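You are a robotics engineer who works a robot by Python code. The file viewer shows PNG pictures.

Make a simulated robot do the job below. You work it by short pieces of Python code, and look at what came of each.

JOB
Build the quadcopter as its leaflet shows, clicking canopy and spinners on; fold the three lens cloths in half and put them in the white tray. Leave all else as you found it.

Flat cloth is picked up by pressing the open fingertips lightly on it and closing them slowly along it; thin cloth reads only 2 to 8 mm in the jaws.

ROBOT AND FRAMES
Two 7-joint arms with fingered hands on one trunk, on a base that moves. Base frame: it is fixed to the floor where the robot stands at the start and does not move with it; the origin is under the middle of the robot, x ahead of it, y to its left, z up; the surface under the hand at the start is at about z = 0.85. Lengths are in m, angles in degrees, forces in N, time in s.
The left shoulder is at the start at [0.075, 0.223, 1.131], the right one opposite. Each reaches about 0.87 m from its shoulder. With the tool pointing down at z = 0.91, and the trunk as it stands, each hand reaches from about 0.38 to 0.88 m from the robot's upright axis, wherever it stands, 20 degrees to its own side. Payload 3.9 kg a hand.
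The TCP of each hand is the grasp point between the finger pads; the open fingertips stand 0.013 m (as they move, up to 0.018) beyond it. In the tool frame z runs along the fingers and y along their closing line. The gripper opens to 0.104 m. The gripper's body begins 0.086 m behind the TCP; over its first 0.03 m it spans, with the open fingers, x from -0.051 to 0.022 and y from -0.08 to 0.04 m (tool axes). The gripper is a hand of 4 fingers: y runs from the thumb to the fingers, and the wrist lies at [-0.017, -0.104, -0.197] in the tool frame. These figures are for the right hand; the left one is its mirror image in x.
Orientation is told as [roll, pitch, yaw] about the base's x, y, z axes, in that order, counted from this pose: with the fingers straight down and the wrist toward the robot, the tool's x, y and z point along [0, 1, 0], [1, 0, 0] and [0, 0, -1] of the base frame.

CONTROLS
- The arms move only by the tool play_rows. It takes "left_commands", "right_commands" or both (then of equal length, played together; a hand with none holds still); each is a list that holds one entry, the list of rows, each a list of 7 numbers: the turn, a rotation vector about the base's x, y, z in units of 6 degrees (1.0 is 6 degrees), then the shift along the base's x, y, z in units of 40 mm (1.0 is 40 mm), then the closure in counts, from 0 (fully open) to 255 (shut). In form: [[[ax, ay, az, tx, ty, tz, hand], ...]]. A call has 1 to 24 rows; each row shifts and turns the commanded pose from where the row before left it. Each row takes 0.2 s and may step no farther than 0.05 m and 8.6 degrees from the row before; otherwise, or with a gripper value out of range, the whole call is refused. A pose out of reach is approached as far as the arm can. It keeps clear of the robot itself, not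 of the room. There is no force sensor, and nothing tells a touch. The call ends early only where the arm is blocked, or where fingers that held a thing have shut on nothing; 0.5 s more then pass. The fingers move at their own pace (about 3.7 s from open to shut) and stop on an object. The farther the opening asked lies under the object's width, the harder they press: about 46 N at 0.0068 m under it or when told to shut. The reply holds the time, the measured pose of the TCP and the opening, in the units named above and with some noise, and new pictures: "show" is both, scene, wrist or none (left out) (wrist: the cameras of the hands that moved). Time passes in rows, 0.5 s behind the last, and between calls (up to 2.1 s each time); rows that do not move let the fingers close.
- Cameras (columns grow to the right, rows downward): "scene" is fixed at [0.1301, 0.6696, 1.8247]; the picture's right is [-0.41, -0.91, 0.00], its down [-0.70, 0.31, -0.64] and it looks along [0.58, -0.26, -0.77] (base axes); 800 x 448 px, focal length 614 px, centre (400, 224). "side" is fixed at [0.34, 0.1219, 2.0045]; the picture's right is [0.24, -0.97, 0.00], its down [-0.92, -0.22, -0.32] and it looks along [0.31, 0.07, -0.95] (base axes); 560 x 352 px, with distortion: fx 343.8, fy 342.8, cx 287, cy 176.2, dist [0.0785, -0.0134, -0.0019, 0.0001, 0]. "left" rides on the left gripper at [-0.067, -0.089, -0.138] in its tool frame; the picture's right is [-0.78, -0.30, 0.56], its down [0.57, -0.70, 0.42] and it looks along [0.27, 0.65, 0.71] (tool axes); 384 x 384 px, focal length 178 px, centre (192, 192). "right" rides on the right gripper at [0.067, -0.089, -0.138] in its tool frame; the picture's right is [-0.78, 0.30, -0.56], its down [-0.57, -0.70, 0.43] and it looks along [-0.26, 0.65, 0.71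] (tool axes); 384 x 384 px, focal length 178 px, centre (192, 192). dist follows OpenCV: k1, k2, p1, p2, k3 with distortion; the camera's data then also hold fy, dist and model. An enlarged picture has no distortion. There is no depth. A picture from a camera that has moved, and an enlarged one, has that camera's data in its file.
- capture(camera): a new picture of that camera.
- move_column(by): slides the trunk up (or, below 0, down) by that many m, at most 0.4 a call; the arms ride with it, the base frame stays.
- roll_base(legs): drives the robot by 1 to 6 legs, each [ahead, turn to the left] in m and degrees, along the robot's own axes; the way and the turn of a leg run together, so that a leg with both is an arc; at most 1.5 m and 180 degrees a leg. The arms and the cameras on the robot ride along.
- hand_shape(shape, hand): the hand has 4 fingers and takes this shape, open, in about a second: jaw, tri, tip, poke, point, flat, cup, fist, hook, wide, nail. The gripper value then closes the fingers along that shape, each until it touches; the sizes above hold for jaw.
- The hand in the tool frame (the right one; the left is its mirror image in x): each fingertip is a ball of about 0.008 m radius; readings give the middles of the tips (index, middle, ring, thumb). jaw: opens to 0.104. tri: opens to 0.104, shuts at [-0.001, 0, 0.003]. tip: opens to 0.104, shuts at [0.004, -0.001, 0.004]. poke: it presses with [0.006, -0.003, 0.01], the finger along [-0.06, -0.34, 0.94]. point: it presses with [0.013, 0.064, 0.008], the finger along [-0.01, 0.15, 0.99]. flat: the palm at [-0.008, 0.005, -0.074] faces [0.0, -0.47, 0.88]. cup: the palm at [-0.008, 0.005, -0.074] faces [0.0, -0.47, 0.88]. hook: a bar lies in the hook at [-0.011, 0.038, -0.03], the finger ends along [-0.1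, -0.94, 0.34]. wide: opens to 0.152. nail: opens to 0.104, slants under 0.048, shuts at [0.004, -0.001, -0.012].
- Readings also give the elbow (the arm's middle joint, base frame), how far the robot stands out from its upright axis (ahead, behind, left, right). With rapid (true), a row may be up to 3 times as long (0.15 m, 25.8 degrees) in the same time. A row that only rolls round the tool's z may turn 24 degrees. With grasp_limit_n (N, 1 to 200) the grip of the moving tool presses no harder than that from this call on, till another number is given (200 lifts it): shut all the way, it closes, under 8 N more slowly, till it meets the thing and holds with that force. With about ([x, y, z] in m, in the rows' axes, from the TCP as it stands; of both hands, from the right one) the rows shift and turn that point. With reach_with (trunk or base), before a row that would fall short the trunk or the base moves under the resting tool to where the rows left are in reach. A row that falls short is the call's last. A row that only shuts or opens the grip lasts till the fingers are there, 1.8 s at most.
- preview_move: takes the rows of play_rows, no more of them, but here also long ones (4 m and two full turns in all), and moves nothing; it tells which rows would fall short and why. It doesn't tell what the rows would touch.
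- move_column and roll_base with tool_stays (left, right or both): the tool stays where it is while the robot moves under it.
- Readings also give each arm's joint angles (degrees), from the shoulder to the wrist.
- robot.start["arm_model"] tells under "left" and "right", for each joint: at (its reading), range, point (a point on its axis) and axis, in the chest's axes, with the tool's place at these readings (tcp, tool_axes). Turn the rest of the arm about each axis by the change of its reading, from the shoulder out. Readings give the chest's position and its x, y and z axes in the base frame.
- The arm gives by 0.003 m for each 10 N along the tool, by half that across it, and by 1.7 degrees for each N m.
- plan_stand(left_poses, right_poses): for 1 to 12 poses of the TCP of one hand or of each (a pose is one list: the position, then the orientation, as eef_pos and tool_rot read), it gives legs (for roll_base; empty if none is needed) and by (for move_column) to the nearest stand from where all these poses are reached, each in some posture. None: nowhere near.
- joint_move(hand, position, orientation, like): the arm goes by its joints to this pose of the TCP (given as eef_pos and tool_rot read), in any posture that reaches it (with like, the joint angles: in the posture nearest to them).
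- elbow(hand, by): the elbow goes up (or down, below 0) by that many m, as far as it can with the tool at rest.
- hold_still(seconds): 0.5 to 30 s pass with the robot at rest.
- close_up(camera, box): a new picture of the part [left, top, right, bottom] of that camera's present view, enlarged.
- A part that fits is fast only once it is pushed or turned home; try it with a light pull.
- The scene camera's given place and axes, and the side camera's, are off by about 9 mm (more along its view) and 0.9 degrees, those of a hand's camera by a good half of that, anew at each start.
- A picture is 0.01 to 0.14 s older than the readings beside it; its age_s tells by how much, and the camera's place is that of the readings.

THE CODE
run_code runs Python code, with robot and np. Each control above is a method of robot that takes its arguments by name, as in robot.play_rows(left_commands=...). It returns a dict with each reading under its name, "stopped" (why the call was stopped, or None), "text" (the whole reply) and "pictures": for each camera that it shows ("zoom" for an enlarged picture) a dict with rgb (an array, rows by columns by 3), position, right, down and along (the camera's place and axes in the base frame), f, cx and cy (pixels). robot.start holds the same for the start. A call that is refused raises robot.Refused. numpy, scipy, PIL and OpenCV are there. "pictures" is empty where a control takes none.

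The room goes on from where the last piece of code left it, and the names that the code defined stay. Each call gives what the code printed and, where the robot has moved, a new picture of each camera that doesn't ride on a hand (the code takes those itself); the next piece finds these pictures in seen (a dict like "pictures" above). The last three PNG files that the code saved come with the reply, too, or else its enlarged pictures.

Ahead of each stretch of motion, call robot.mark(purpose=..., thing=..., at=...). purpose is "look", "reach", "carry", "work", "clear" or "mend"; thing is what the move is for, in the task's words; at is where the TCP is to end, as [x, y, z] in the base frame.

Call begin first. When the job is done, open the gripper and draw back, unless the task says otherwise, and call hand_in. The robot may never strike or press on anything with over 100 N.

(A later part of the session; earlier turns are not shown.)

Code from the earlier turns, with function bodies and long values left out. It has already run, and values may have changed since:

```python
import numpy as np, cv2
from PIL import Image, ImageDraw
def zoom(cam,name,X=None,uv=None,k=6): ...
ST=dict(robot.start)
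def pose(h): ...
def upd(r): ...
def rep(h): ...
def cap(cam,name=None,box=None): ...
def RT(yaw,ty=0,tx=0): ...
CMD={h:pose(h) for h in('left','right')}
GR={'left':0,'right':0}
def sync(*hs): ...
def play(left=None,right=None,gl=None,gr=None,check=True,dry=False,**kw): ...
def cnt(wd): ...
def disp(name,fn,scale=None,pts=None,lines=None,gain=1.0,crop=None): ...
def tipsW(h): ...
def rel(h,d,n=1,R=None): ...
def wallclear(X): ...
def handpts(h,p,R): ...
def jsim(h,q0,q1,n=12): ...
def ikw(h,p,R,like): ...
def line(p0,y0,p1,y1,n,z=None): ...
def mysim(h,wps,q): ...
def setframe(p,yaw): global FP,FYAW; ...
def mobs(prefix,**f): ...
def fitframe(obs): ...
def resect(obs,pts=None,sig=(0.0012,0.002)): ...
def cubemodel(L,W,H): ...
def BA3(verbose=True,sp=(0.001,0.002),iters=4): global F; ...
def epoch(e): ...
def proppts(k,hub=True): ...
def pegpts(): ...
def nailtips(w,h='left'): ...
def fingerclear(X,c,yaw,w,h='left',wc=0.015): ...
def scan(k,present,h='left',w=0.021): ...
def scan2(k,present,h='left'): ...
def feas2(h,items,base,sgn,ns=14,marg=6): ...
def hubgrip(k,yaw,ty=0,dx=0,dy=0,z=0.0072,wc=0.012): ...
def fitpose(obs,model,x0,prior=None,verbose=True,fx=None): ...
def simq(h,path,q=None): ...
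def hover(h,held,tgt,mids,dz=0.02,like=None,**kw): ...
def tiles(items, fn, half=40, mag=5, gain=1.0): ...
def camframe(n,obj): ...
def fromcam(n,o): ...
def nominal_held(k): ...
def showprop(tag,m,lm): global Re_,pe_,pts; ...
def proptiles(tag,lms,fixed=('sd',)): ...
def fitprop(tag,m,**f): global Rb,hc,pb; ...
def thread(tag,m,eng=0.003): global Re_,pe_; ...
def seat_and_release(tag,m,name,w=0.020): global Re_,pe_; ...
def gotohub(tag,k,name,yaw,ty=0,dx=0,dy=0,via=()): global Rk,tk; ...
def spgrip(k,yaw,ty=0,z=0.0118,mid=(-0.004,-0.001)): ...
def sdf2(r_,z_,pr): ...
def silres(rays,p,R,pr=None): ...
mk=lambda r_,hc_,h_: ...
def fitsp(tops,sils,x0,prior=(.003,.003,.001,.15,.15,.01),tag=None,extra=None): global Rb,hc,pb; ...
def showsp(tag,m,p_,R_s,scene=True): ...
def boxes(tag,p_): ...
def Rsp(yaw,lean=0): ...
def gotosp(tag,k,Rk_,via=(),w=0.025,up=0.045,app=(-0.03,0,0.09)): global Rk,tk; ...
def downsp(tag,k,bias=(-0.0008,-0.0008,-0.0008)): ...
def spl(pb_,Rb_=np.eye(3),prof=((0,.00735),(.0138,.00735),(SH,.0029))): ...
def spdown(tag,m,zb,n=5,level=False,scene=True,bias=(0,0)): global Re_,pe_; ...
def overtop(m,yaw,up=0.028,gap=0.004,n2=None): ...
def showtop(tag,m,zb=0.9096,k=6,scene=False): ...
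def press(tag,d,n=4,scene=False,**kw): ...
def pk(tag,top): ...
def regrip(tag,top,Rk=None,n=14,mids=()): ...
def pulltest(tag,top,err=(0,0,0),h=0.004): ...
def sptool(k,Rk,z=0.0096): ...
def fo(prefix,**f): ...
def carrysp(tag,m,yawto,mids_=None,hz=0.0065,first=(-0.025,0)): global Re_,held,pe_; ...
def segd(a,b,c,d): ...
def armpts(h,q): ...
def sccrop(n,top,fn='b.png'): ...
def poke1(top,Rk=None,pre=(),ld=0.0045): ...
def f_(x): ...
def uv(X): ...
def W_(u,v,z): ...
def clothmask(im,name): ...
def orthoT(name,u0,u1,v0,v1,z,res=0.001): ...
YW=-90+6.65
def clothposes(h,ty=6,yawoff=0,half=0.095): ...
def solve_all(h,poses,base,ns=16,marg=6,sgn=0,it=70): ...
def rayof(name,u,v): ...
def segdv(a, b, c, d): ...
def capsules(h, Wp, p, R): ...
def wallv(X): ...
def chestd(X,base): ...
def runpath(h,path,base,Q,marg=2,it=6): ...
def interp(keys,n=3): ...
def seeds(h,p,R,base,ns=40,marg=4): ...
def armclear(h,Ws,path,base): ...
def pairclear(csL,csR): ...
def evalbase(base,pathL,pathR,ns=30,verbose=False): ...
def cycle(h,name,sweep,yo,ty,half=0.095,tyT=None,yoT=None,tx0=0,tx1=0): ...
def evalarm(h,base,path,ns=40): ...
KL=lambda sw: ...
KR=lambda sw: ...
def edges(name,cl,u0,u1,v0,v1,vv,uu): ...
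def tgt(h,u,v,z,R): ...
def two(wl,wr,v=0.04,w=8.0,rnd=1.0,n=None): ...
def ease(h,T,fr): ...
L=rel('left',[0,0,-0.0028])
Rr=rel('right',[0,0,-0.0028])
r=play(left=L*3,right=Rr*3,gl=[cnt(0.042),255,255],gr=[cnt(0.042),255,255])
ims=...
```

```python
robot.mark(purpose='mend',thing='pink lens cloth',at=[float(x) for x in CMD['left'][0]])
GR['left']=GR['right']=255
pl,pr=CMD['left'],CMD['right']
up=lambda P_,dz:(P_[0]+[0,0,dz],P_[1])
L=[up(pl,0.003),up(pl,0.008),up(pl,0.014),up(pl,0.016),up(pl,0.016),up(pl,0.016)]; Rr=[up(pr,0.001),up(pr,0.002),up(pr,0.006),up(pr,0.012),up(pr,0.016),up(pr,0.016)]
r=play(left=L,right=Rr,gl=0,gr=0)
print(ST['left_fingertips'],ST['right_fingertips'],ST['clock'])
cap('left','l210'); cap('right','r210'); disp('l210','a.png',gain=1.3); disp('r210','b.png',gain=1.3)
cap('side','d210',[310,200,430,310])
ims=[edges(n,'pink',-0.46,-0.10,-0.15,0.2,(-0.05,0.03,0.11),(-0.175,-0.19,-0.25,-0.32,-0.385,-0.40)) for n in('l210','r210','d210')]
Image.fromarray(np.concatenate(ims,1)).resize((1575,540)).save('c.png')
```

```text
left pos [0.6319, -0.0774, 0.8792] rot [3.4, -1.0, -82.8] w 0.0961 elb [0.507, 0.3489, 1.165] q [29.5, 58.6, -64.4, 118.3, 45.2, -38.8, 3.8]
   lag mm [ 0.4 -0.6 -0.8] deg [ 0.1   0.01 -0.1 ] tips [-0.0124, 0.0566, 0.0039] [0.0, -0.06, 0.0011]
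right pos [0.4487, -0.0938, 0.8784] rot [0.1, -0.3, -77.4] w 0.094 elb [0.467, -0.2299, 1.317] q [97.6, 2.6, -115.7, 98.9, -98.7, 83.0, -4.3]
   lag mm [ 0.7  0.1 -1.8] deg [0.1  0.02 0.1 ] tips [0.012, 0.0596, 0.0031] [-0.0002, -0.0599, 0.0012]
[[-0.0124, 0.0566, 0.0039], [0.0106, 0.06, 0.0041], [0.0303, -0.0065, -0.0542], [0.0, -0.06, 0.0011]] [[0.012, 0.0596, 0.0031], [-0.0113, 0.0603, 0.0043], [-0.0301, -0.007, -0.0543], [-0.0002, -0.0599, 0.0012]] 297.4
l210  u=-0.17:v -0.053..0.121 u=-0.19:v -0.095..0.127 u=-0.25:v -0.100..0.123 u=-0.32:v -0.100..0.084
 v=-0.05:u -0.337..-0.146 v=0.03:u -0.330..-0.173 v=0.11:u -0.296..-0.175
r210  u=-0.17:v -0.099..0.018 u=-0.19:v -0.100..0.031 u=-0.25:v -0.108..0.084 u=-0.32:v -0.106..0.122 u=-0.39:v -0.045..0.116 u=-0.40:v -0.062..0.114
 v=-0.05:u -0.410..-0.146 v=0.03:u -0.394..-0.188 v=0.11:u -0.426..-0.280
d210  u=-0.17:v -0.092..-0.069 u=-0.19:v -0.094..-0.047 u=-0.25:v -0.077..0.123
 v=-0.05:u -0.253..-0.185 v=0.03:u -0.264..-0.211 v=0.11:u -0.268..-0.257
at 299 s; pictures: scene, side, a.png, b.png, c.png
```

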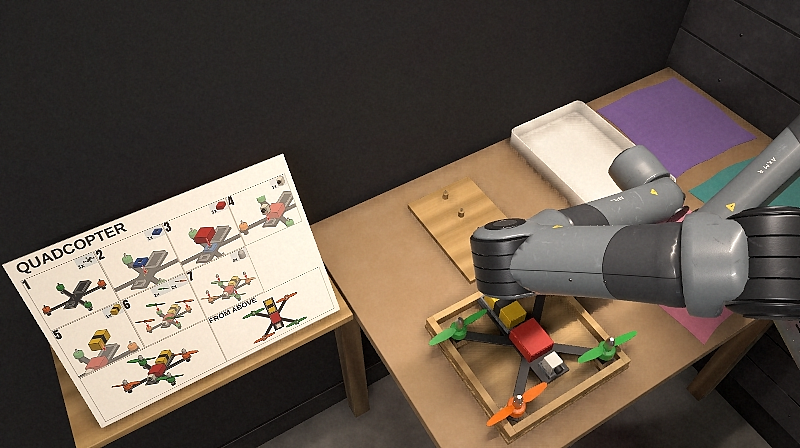

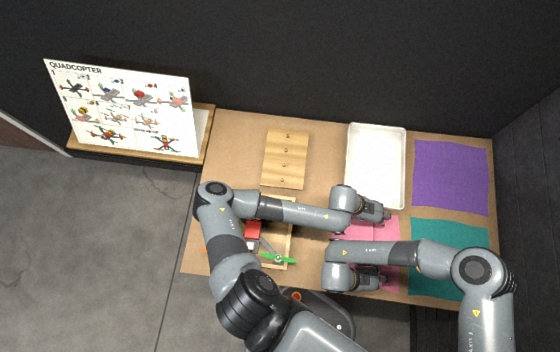

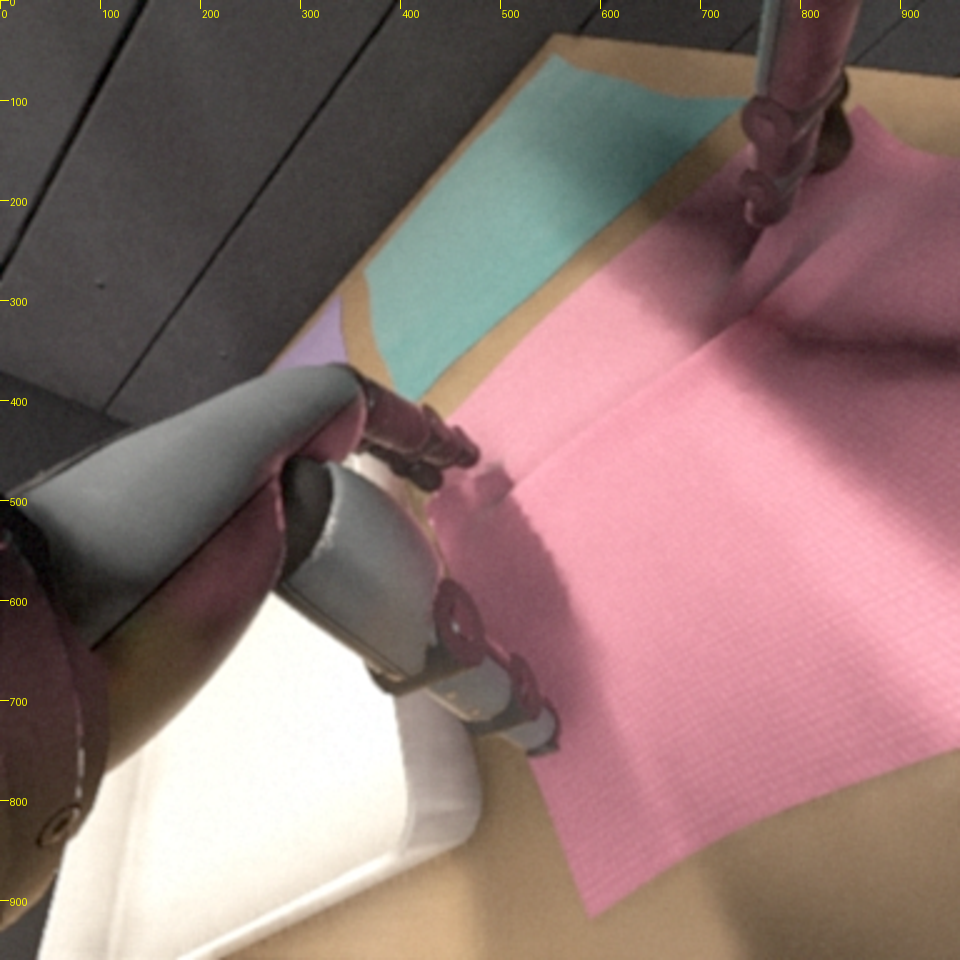

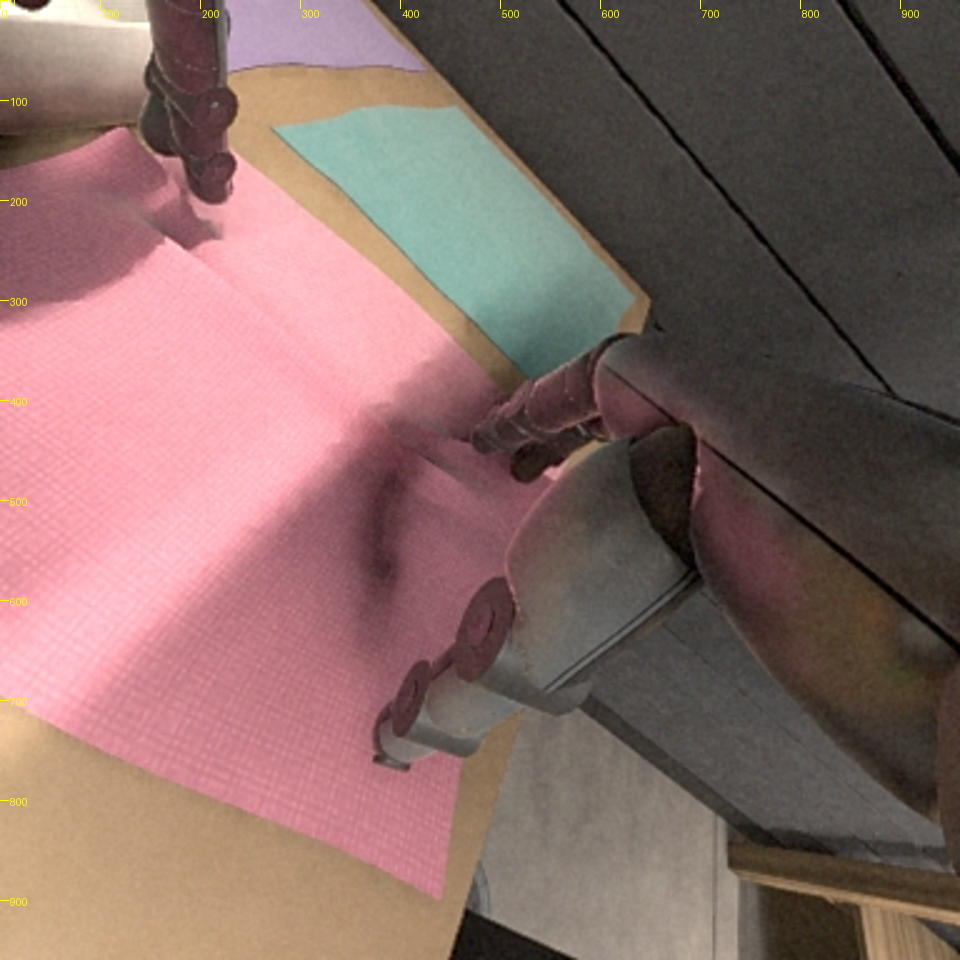

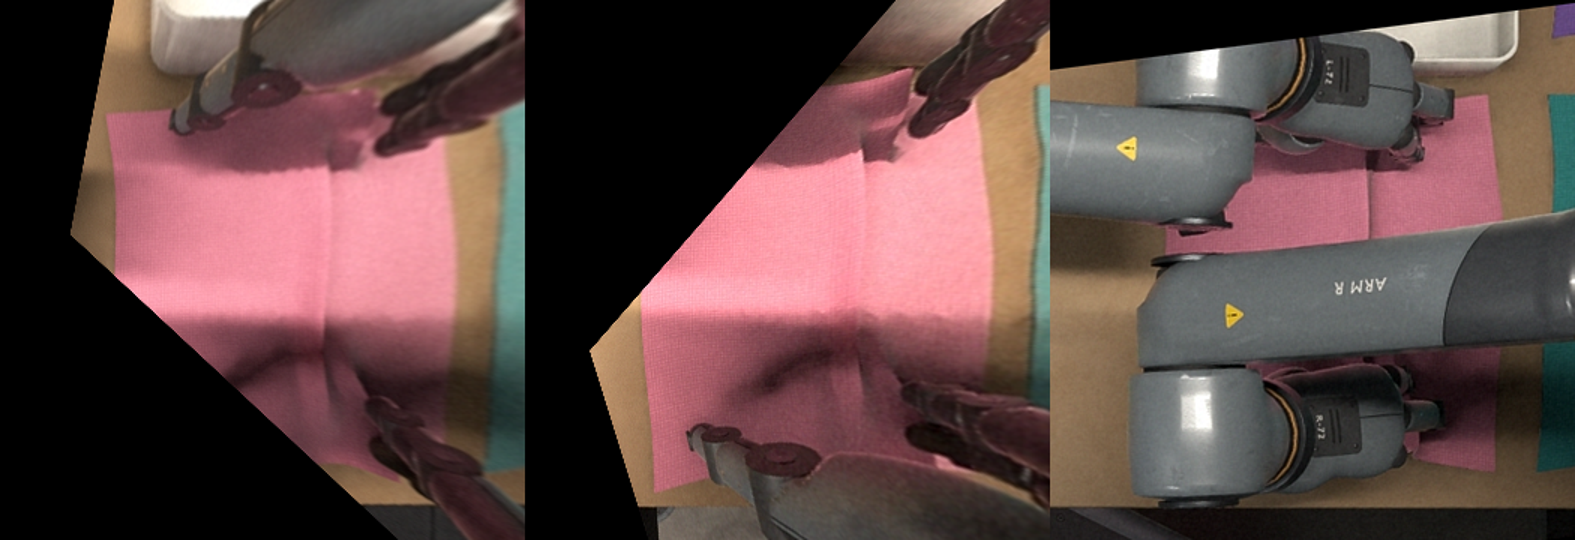

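```python
def tri2(obs):
    A=np.zeros((3,3));b=np.zeros(3);rs=[]
    for n,u,v in obs:
        o,d=rayof(n,u,v); Mx=np.eye(3)-np.outer(d,d); A+=Mx; b+=Mx@o; rs.append((o,Mx))
    X=np.linalg.solve(A,b); return X,[np.linalg.norm(m_@(X-o)) for o,m_ in rs]
for nm,obs in{'far crest':[('r210',125,128),('l210',430,503)],'near crest':[('l210',858,105),('r210',560,468)],'mid':[('l210',752,315),('r210',395,425)]}.items():
    X,res=tri2(obs); print(nm,uv(X).round(3),X[2].round(3),np.round(res,4))
cap('right','r211',[0,20,128,148]); cap('left','l211',[256,20,384,148]); disp('r211','a.png',gain=1.2); disp('l211','b.png',gain=1.4)
for h in('left','right'): print(h,uv(tipsW(h)).round(3),tipsW(h)[:,2].round(3))
```

```text
far crest [[-0.187 -0.015]] 0.888 [0.0022 0.0022]
near crest [[-0.385 -0.024]] 0.895 [0.0049 0.0049]
mid [[-0.321  0.012]] 0.889 [0.0037 0.0037]
left [[-0.207 -0.034]
 [-0.184 -0.037]
 [-0.169  0.03 ]
 [-0.195  0.083]] [0.874 0.876 0.935 0.877]
right [[-0.359 -0.029]
 [-0.383 -0.032]
 [-0.408  0.034]
 [-0.384  0.089]] [0.876 0.874 0.933 0.877]
at 302 s; pictures: a.png, b.png
```

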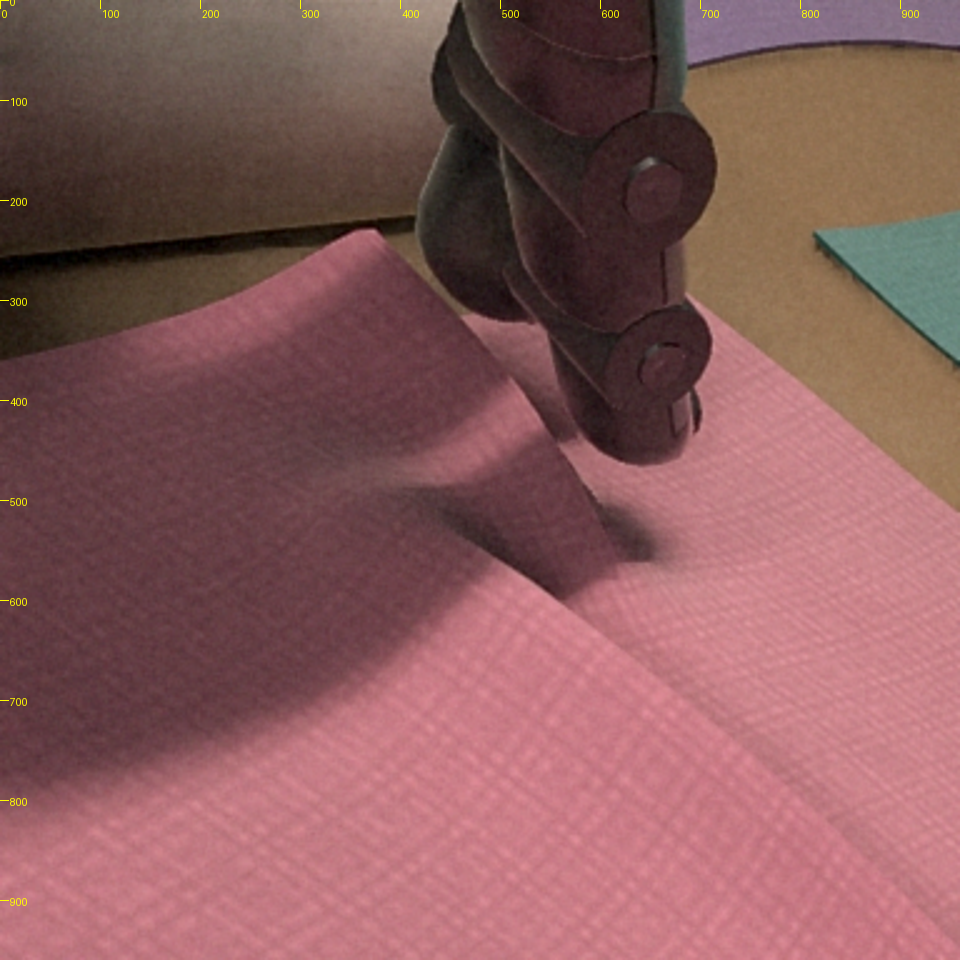

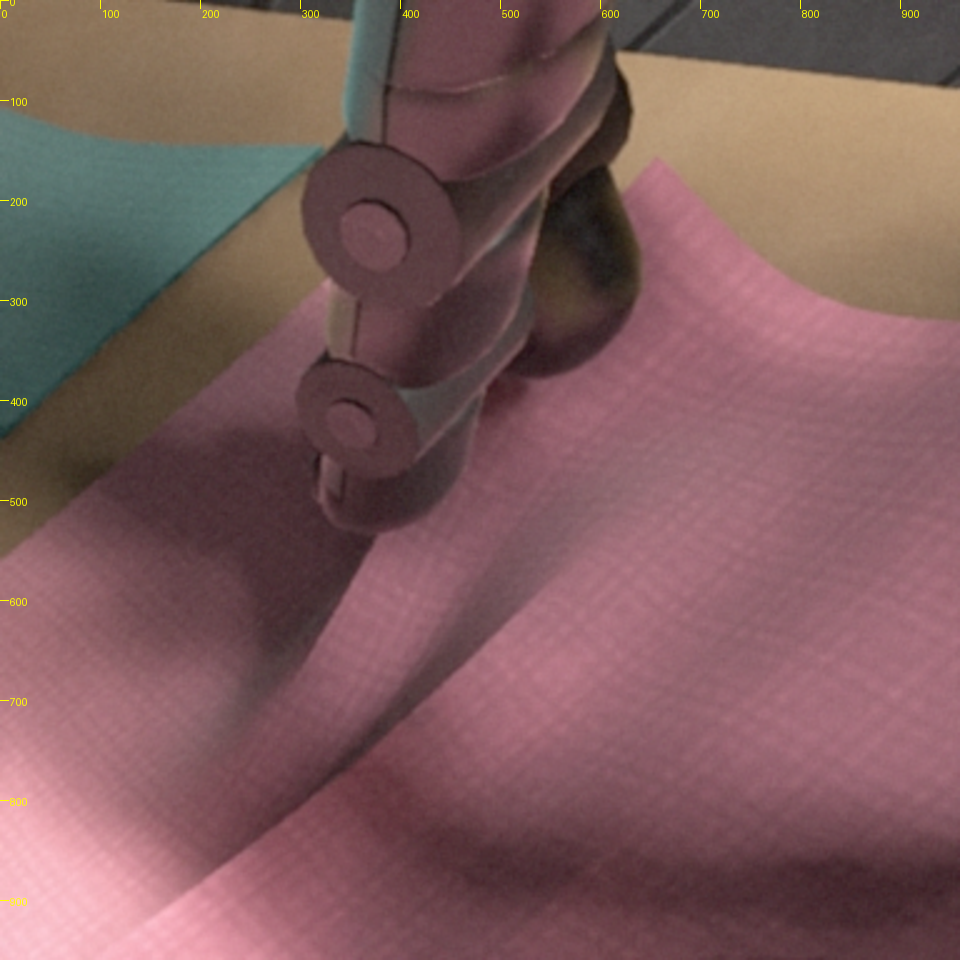

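```python
def ztold(T,z): p=T[0].copy(); p[2]=z; return p,T[1]
GL=ztold(tgt('left',-0.195,0.013,0.86,RT(YW,2.5,-0.6)),0.8620); GRt=ztold(tgt('right',-0.376,0.005,0.86,RT(YW+3,0,-0.6)),0.8604)
robot.mark(purpose='mend',thing='pink lens cloth',at=[float(x) for x in GL[0]])
def over(h,T):
    p0=CMD[h][0]; m_=(p0+T[0])/2; m_[2]=p0[2]+0.004; a=T[0].copy(); a[2]=p0[2]
    return [(m_,T[1]),(a,T[1]),(T[0]+[0,0,0.008],T[1]),(T[0]+[0,0,0.002],T[1]),T]
r=play(left=over('left',GL),right=over('right',GRt),gl=0,gr=0)
print(ST['left_fingertips'],ST['right_fingertips'],ST['clock'])
cap('left','l212'); cap('right','r212'); disp('l212','a.png',gain=1.3); disp('r212','b.png',gain=1.3)
```

```text
left pos [0.6333, -0.0877, 0.8627] rot [1.7, -1.2, -82.7] w 0.0961 elb [0.5111, 0.3361, 1.156] q [30.5, 55.4, -65.7, 114.0, 47.3, -37.6, 2.2]
   lag mm [ 0.5 -0.4  0.7] deg [-0.15 -0.01  0.11] tips [-0.0124, 0.0566, 0.0039] [0.0, -0.06, 0.0011]
right pos [0.4534, -0.1177, 0.8609] rot [-0.2, -1.0, -80.0] w 0.0934 elb [0.4649, -0.2551, 1.2962] q [92.2, 6.1, -116.7, 97.6, -102.8, 84.5, -5.0]
   lag mm [0.5 0.2 0.5] deg [-0.47 -0.01  0.12] tips [0.012, 0.0596, 0.0031] [-0.0002, -0.0599, 0.0012]
[[-0.0124, 0.0566, 0.0039], [0.0106, 0.06, 0.0041], [0.0303, -0.0065, -0.0542], [0.0, -0.06, 0.0011]] [[0.012, 0.0596, 0.0031], [-0.0116, 0.0603, 0.0029], [-0.0301, -0.007, -0.0543], [-0.0002, -0.0599, 0.0012]] 303.6
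at 304 s; pictures: scene, side, a.png, b.png
```

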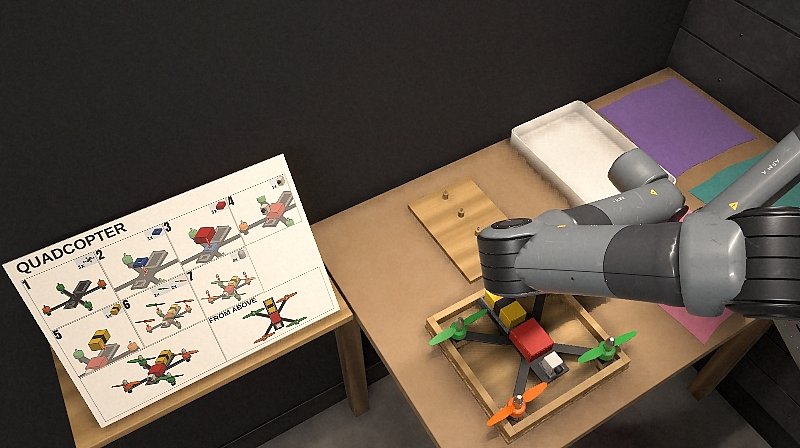

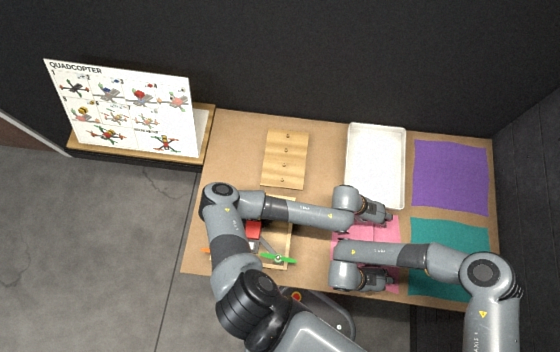

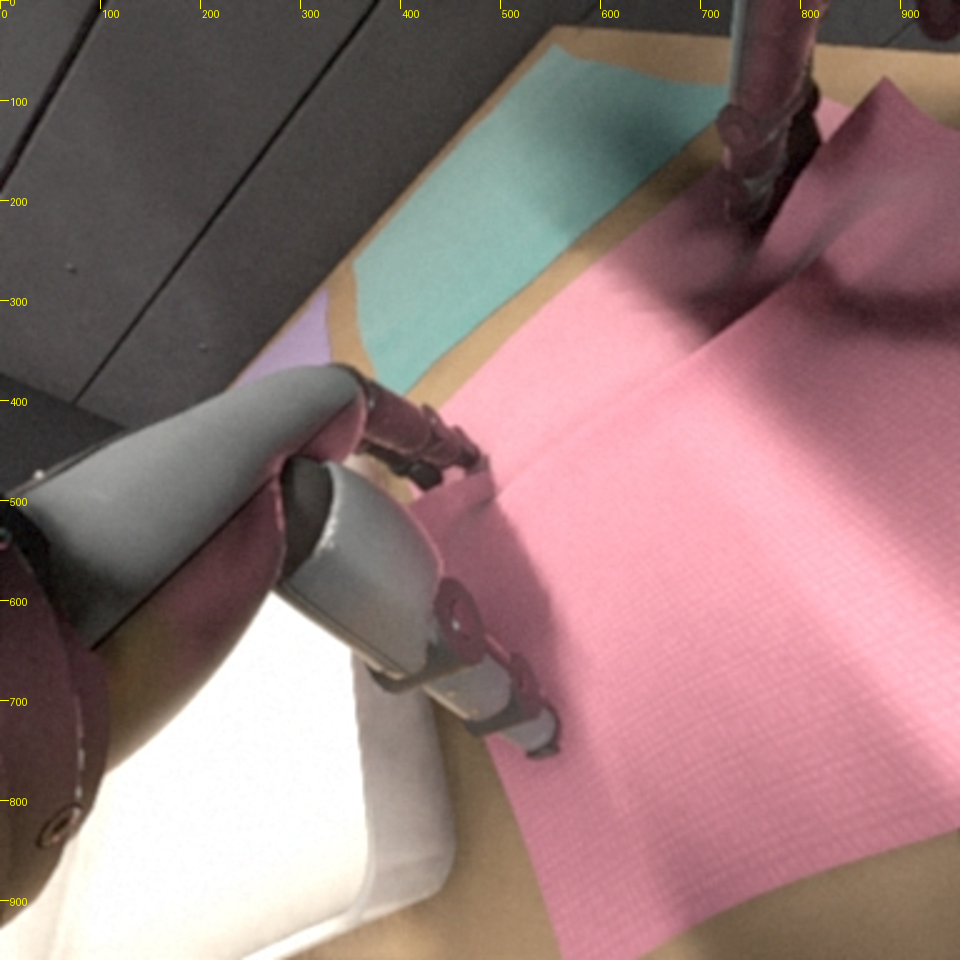

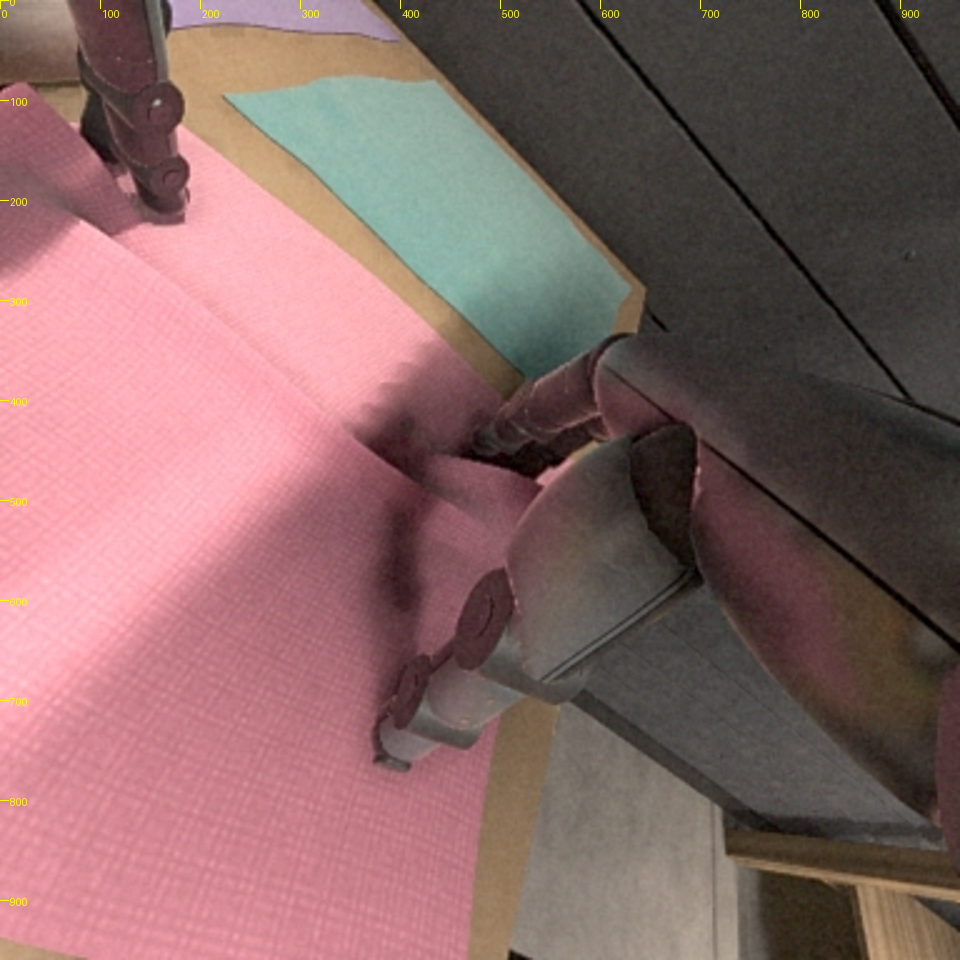

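```python
robot.mark(purpose='work',thing='pink lens cloth',at=[float(x) for x in CMD['left'][0]])
L=rel('left',[0,0,-0.0011]); Rr=rel('right',[0,0,-0.0007])
r=play(left=L*4,right=Rr*4,gl=255,gr=255,grasp_limit_n=14)
print(ST['left_fingertips'],ST['right_fingertips'],ST['clock'])
cap('left','l213'); cap('right','r213'); disp('l213','a.png',gain=1.3); disp('r213','b.png',gain=1.3)
```

```text
left pos [0.6328, -0.0884, 0.863] rot [1.7, -1.3, -82.7] w 0.0737 elb [0.5111, 0.3361, 1.156] q [30.5, 55.3, -65.7, 114.0, 47.2, -37.6, 2.2]
   lag mm [-0.  -1.1  2.1] deg [-0.25 -0.03  0.11] tips [-0.0111, 0.0446, 0.0047] [-0.0003, -0.0471, 0.0023]
right pos [0.4536, -0.1184, 0.8614] rot [-0.1, -0.9, -79.9] w 0.0834 elb [0.4649, -0.256, 1.296] q [92.3, 6.2, -116.7, 97.7, -102.9, 84.4, -5.0]
   lag mm [ 0.7 -0.5  1.7] deg [-0.36 -0.09  0.22] tips [0.0113, 0.0416, 0.0043] [0.0005, -0.0539, 0.0011]
[[-0.0111, 0.0446, 0.0047], [0.0114, 0.0466, 0.0034], [0.0303, -0.0065, -0.0542], [-0.0003, -0.0471, 0.0023]] [[0.0113, 0.0416, 0.0043], [-0.0107, 0.0597, 0.0025], [-0.0301, -0.007, -0.0543], [0.0005, -0.0539, 0.0011]] 305.2
at 306 s; pictures: scene, side, a.png, b.png
```

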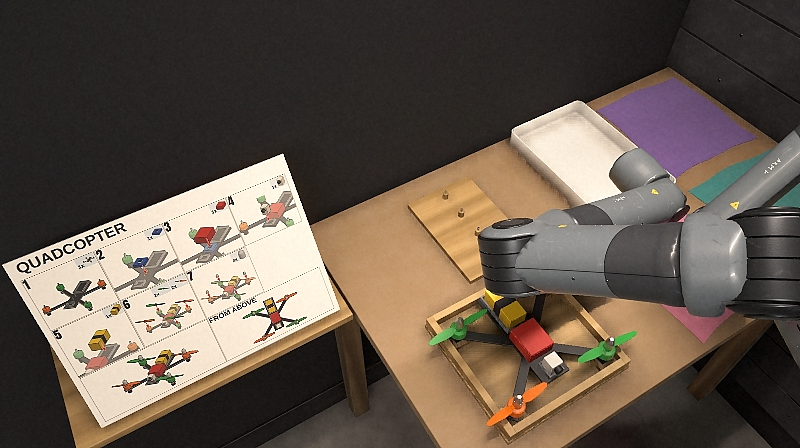

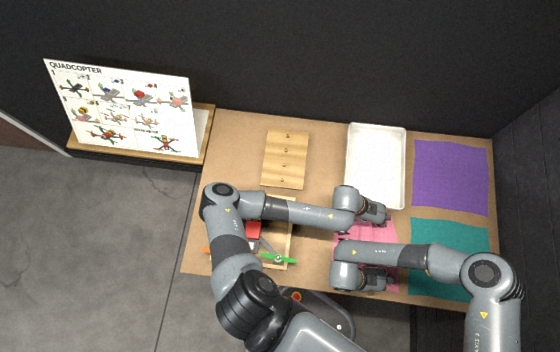

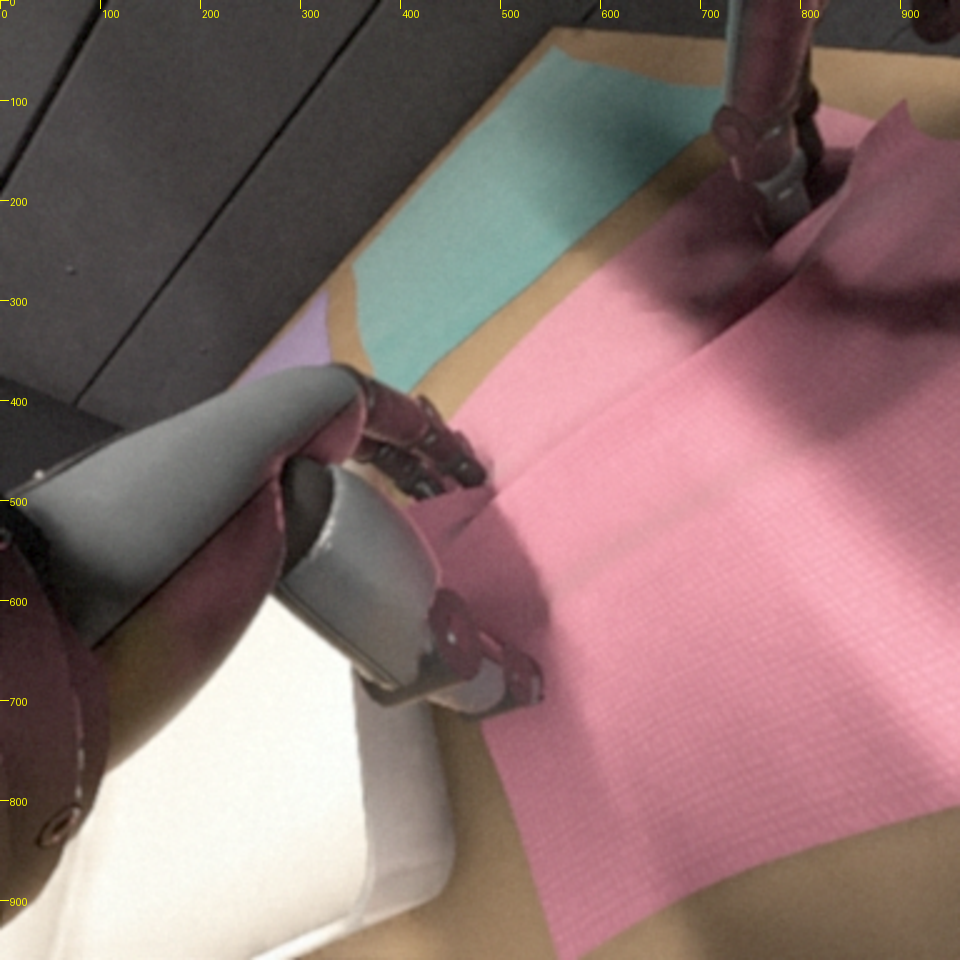

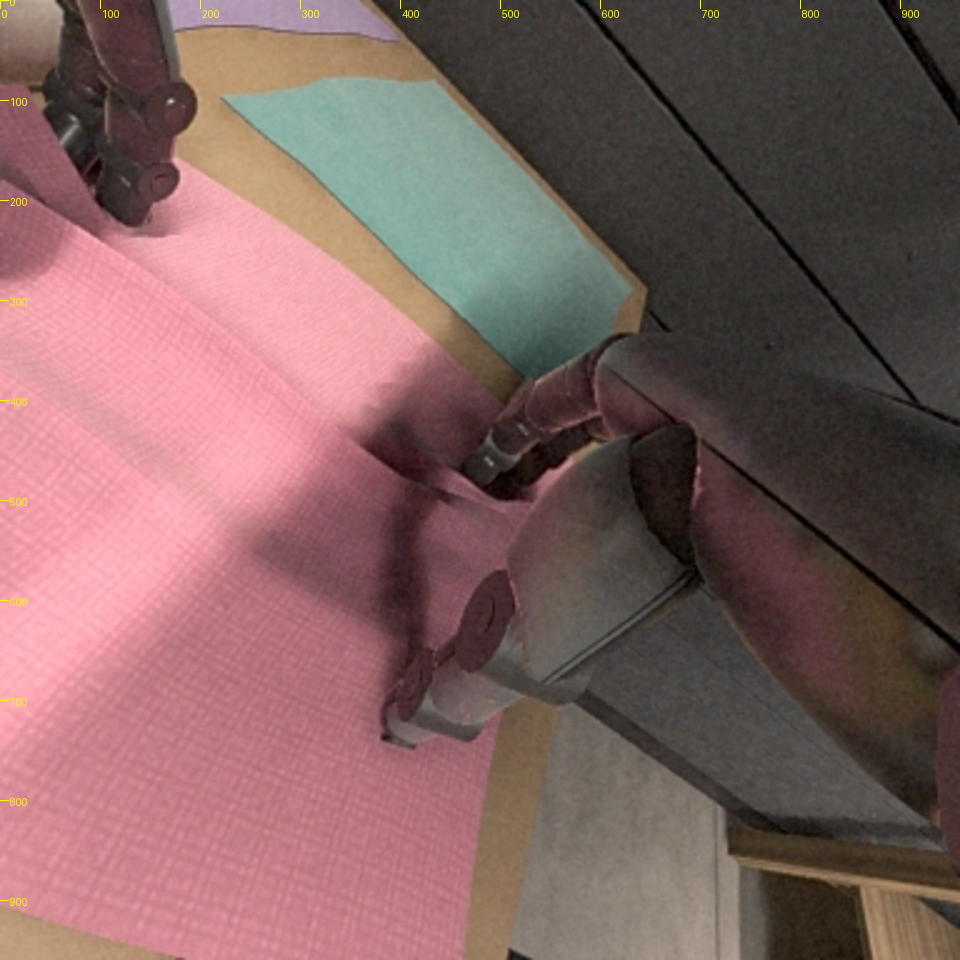

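```python
r=robot.capture(camera='left'); print([k for k in r]); print(r['text'][:900])
cap('left','l214'); cap('right','r214'); disp('l214','a.png',gain=1.3); disp('r214','b.png',gain=1.3)
```

```text
['stopped', 'text', 'taken', 'pictures']
taken
at 308 s; pictures: a.png, b.png
```

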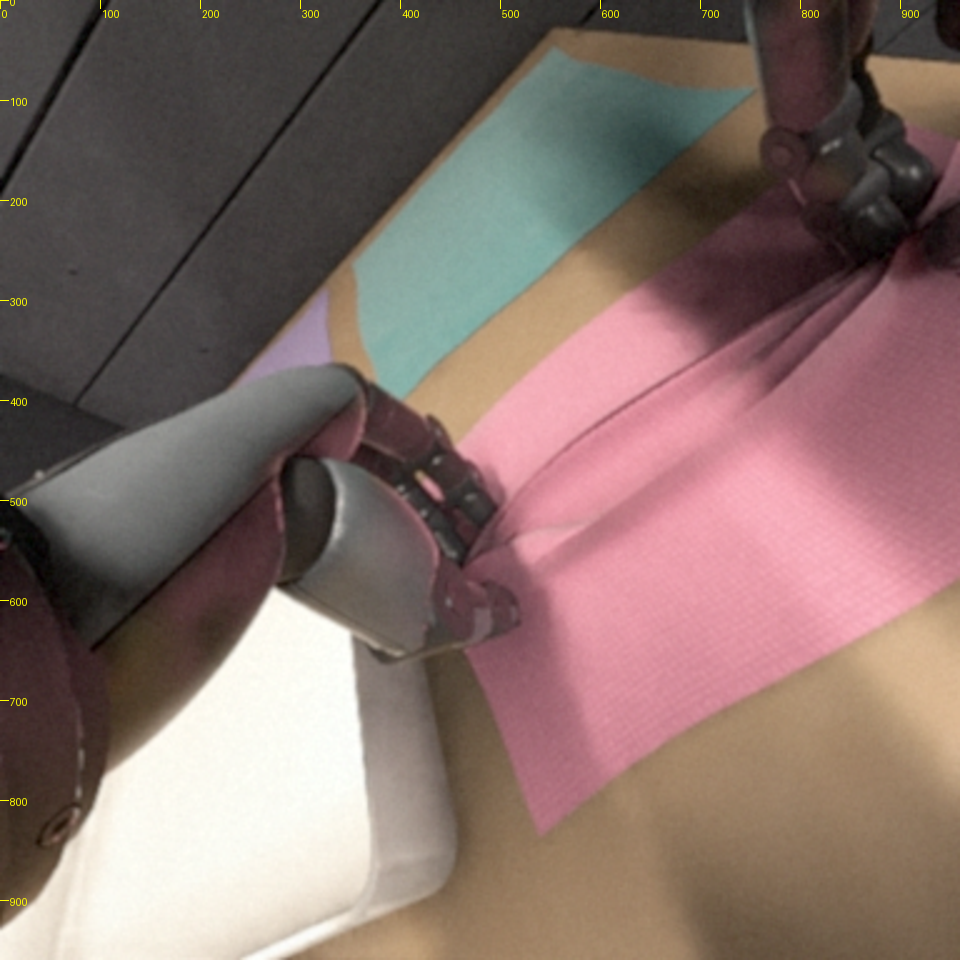

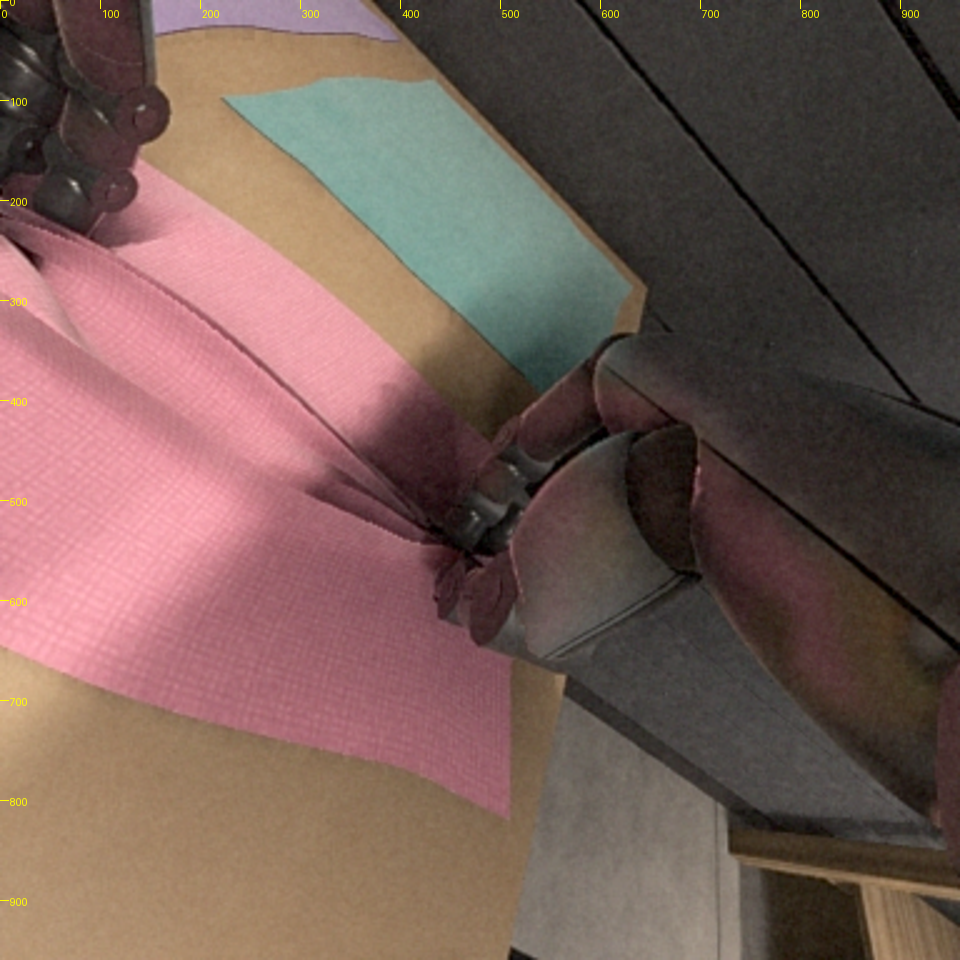

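```python
r=upd(robot.hold_still(seconds=0.5)); rep('left'); rep('right')
print(ST['left_fingertips'],ST['right_fingertips'],ST['clock'])
cap('left','l215'); cap('right','r215'); disp('l215','a.png',gain=1.3); disp('r215','b.png',gain=1.3)
cap('side','d215',[310,200,430,310]); disp('d215','c.png',gain=1.3)
```

```text
left pos [0.6316, -0.0867, 0.8649] rot [1.7, -0.8, -82.6] w 0.0135 elb [0.511, 0.336, 1.1569] q [30.7, 55.5, -65.7, 114.3, 47.4, -38.3, 2.5]
right pos [0.4544, -0.119, 0.8636] rot [0.3, -1.1, -80.1] w 0.0119 elb [0.4651, -0.2561, 1.2981] q [92.5, 6.4, -116.6, 97.9, -102.9, 84.6, -4.7]
[[-0.0091, 0.0232, 0.0044], [0.0106, 0.0133, 0.0041], [0.0303, -0.0065, -0.0542], [-0.0003, -0.0174, 0.0039]] [[0.0069, 0.0075, 0.0044], [-0.0117, 0.0145, 0.0013], [-0.0301, -0.0055, -0.0641], [0.0002, -0.0119, 0.0024]] 309.0
at 309 s; pictures: scene, side, a.png, b.png, c.png
```

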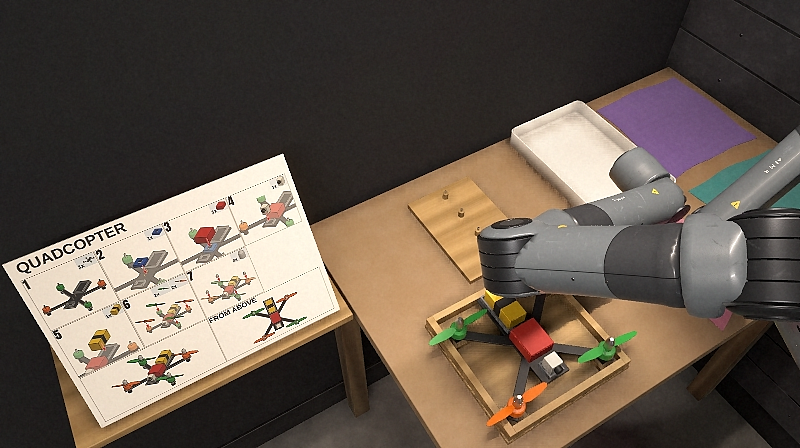

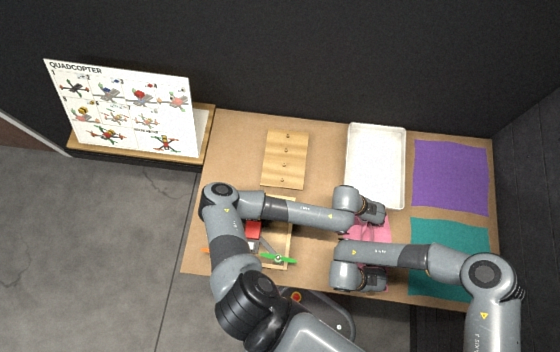

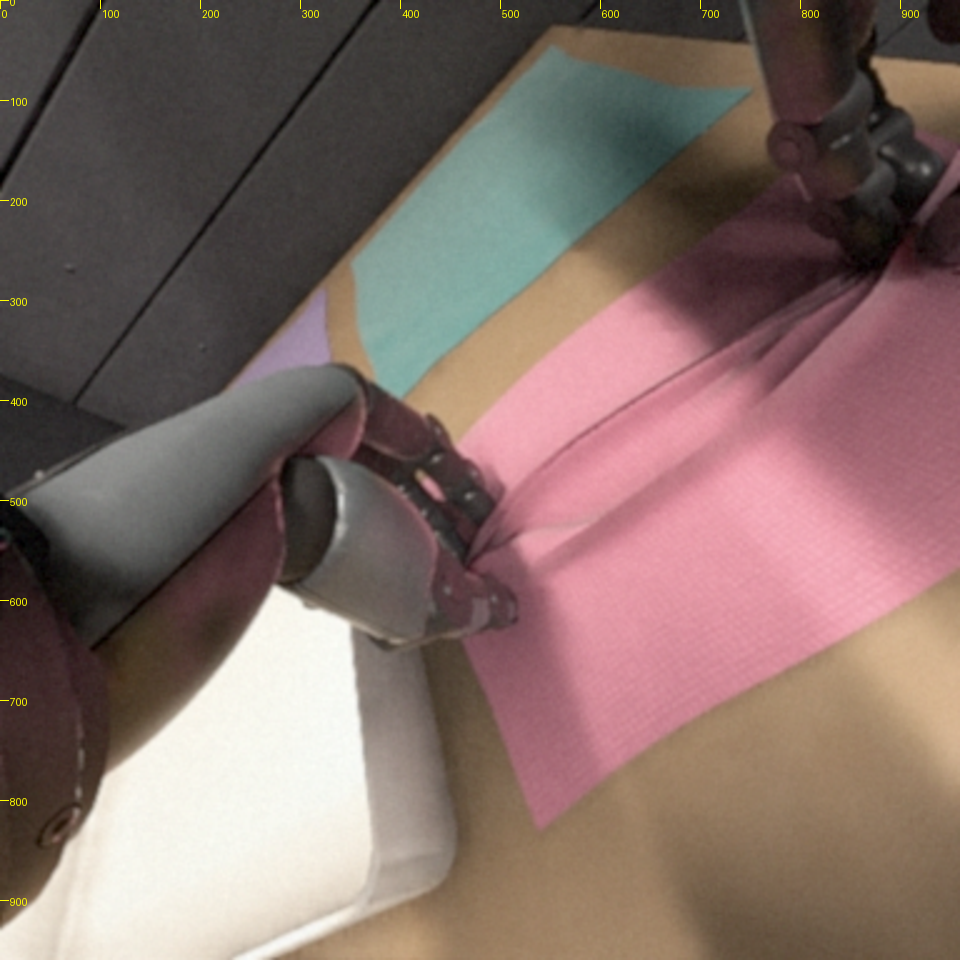

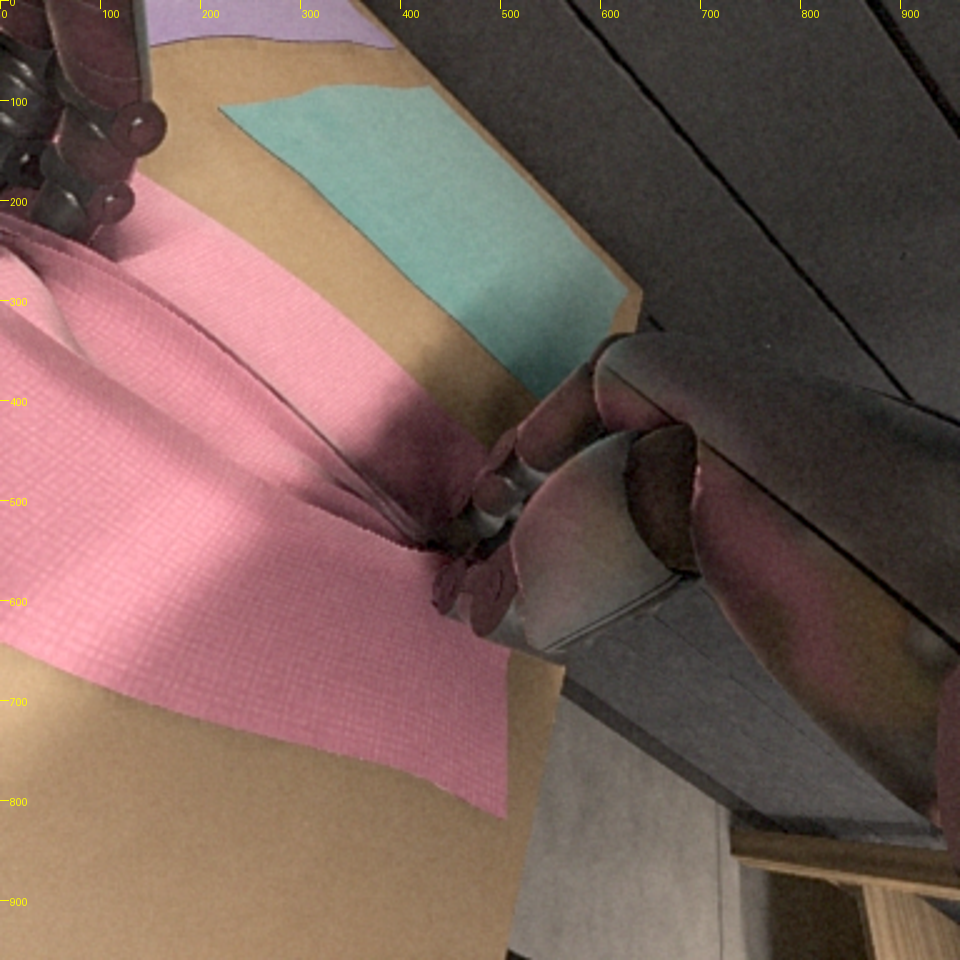

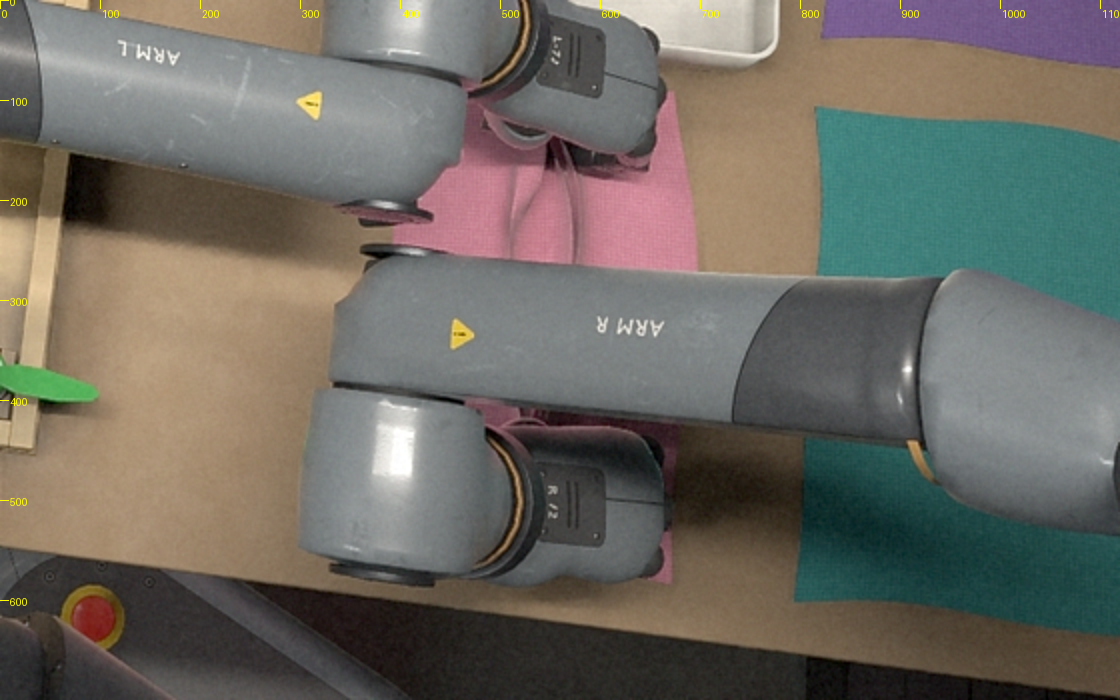

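```python
cap('left','l216',[170,40,384,254]); cap('right','r216',[0,50,214,264]); disp('l216','a.png',gain=1.2); disp('r216','b.png',gain=1.2)
ims=[edges(n,'pink',-0.46,-0.10,-0.15,0.2,(-0.04,0.0,0.06),(-0.175,-0.19,-0.25,-0.32,-0.385,-0.40)) for n in('l215','r215','d215')]
Image.fromarray(np.concatenate(ims,1)).resize((1575,540)).save('c.png')
```

```text
l215  u=-0.17:v 0.032..0.056 u=-0.19:v 0.037..0.095 u=-0.25:v -0.070..0.088 u=-0.32:v -0.067..0.076
 v=-0.04:u -0.319..-0.205 v=0.00:u -0.321..-0.206 v=0.06:u -0.335..-0.176
r215  u=-0.19:v -0.067..-0.054 u=-0.25:v -0.077..0.053 u=-0.32:v -0.073..0.080 u=-0.39:v 0.017..0.066 u=-0.40:v 0.017..0.065
 v=-0.04:u -0.318..-0.198 v=0.00:u -0.334..-0.196 v=0.06:u -0.424..-0.257
d215  u=-0.17:v -0.058..-0.050 u=-0.19:v -0.061..-0.049 u=-0.25:v -0.071..0.076
 v=-0.04:u -0.259..-0.202 v=0.00:u -0.262..-0.215 v=0.06:u -0.263..-0.220
at 309 s; pictures: a.png, b.png, c.png
```

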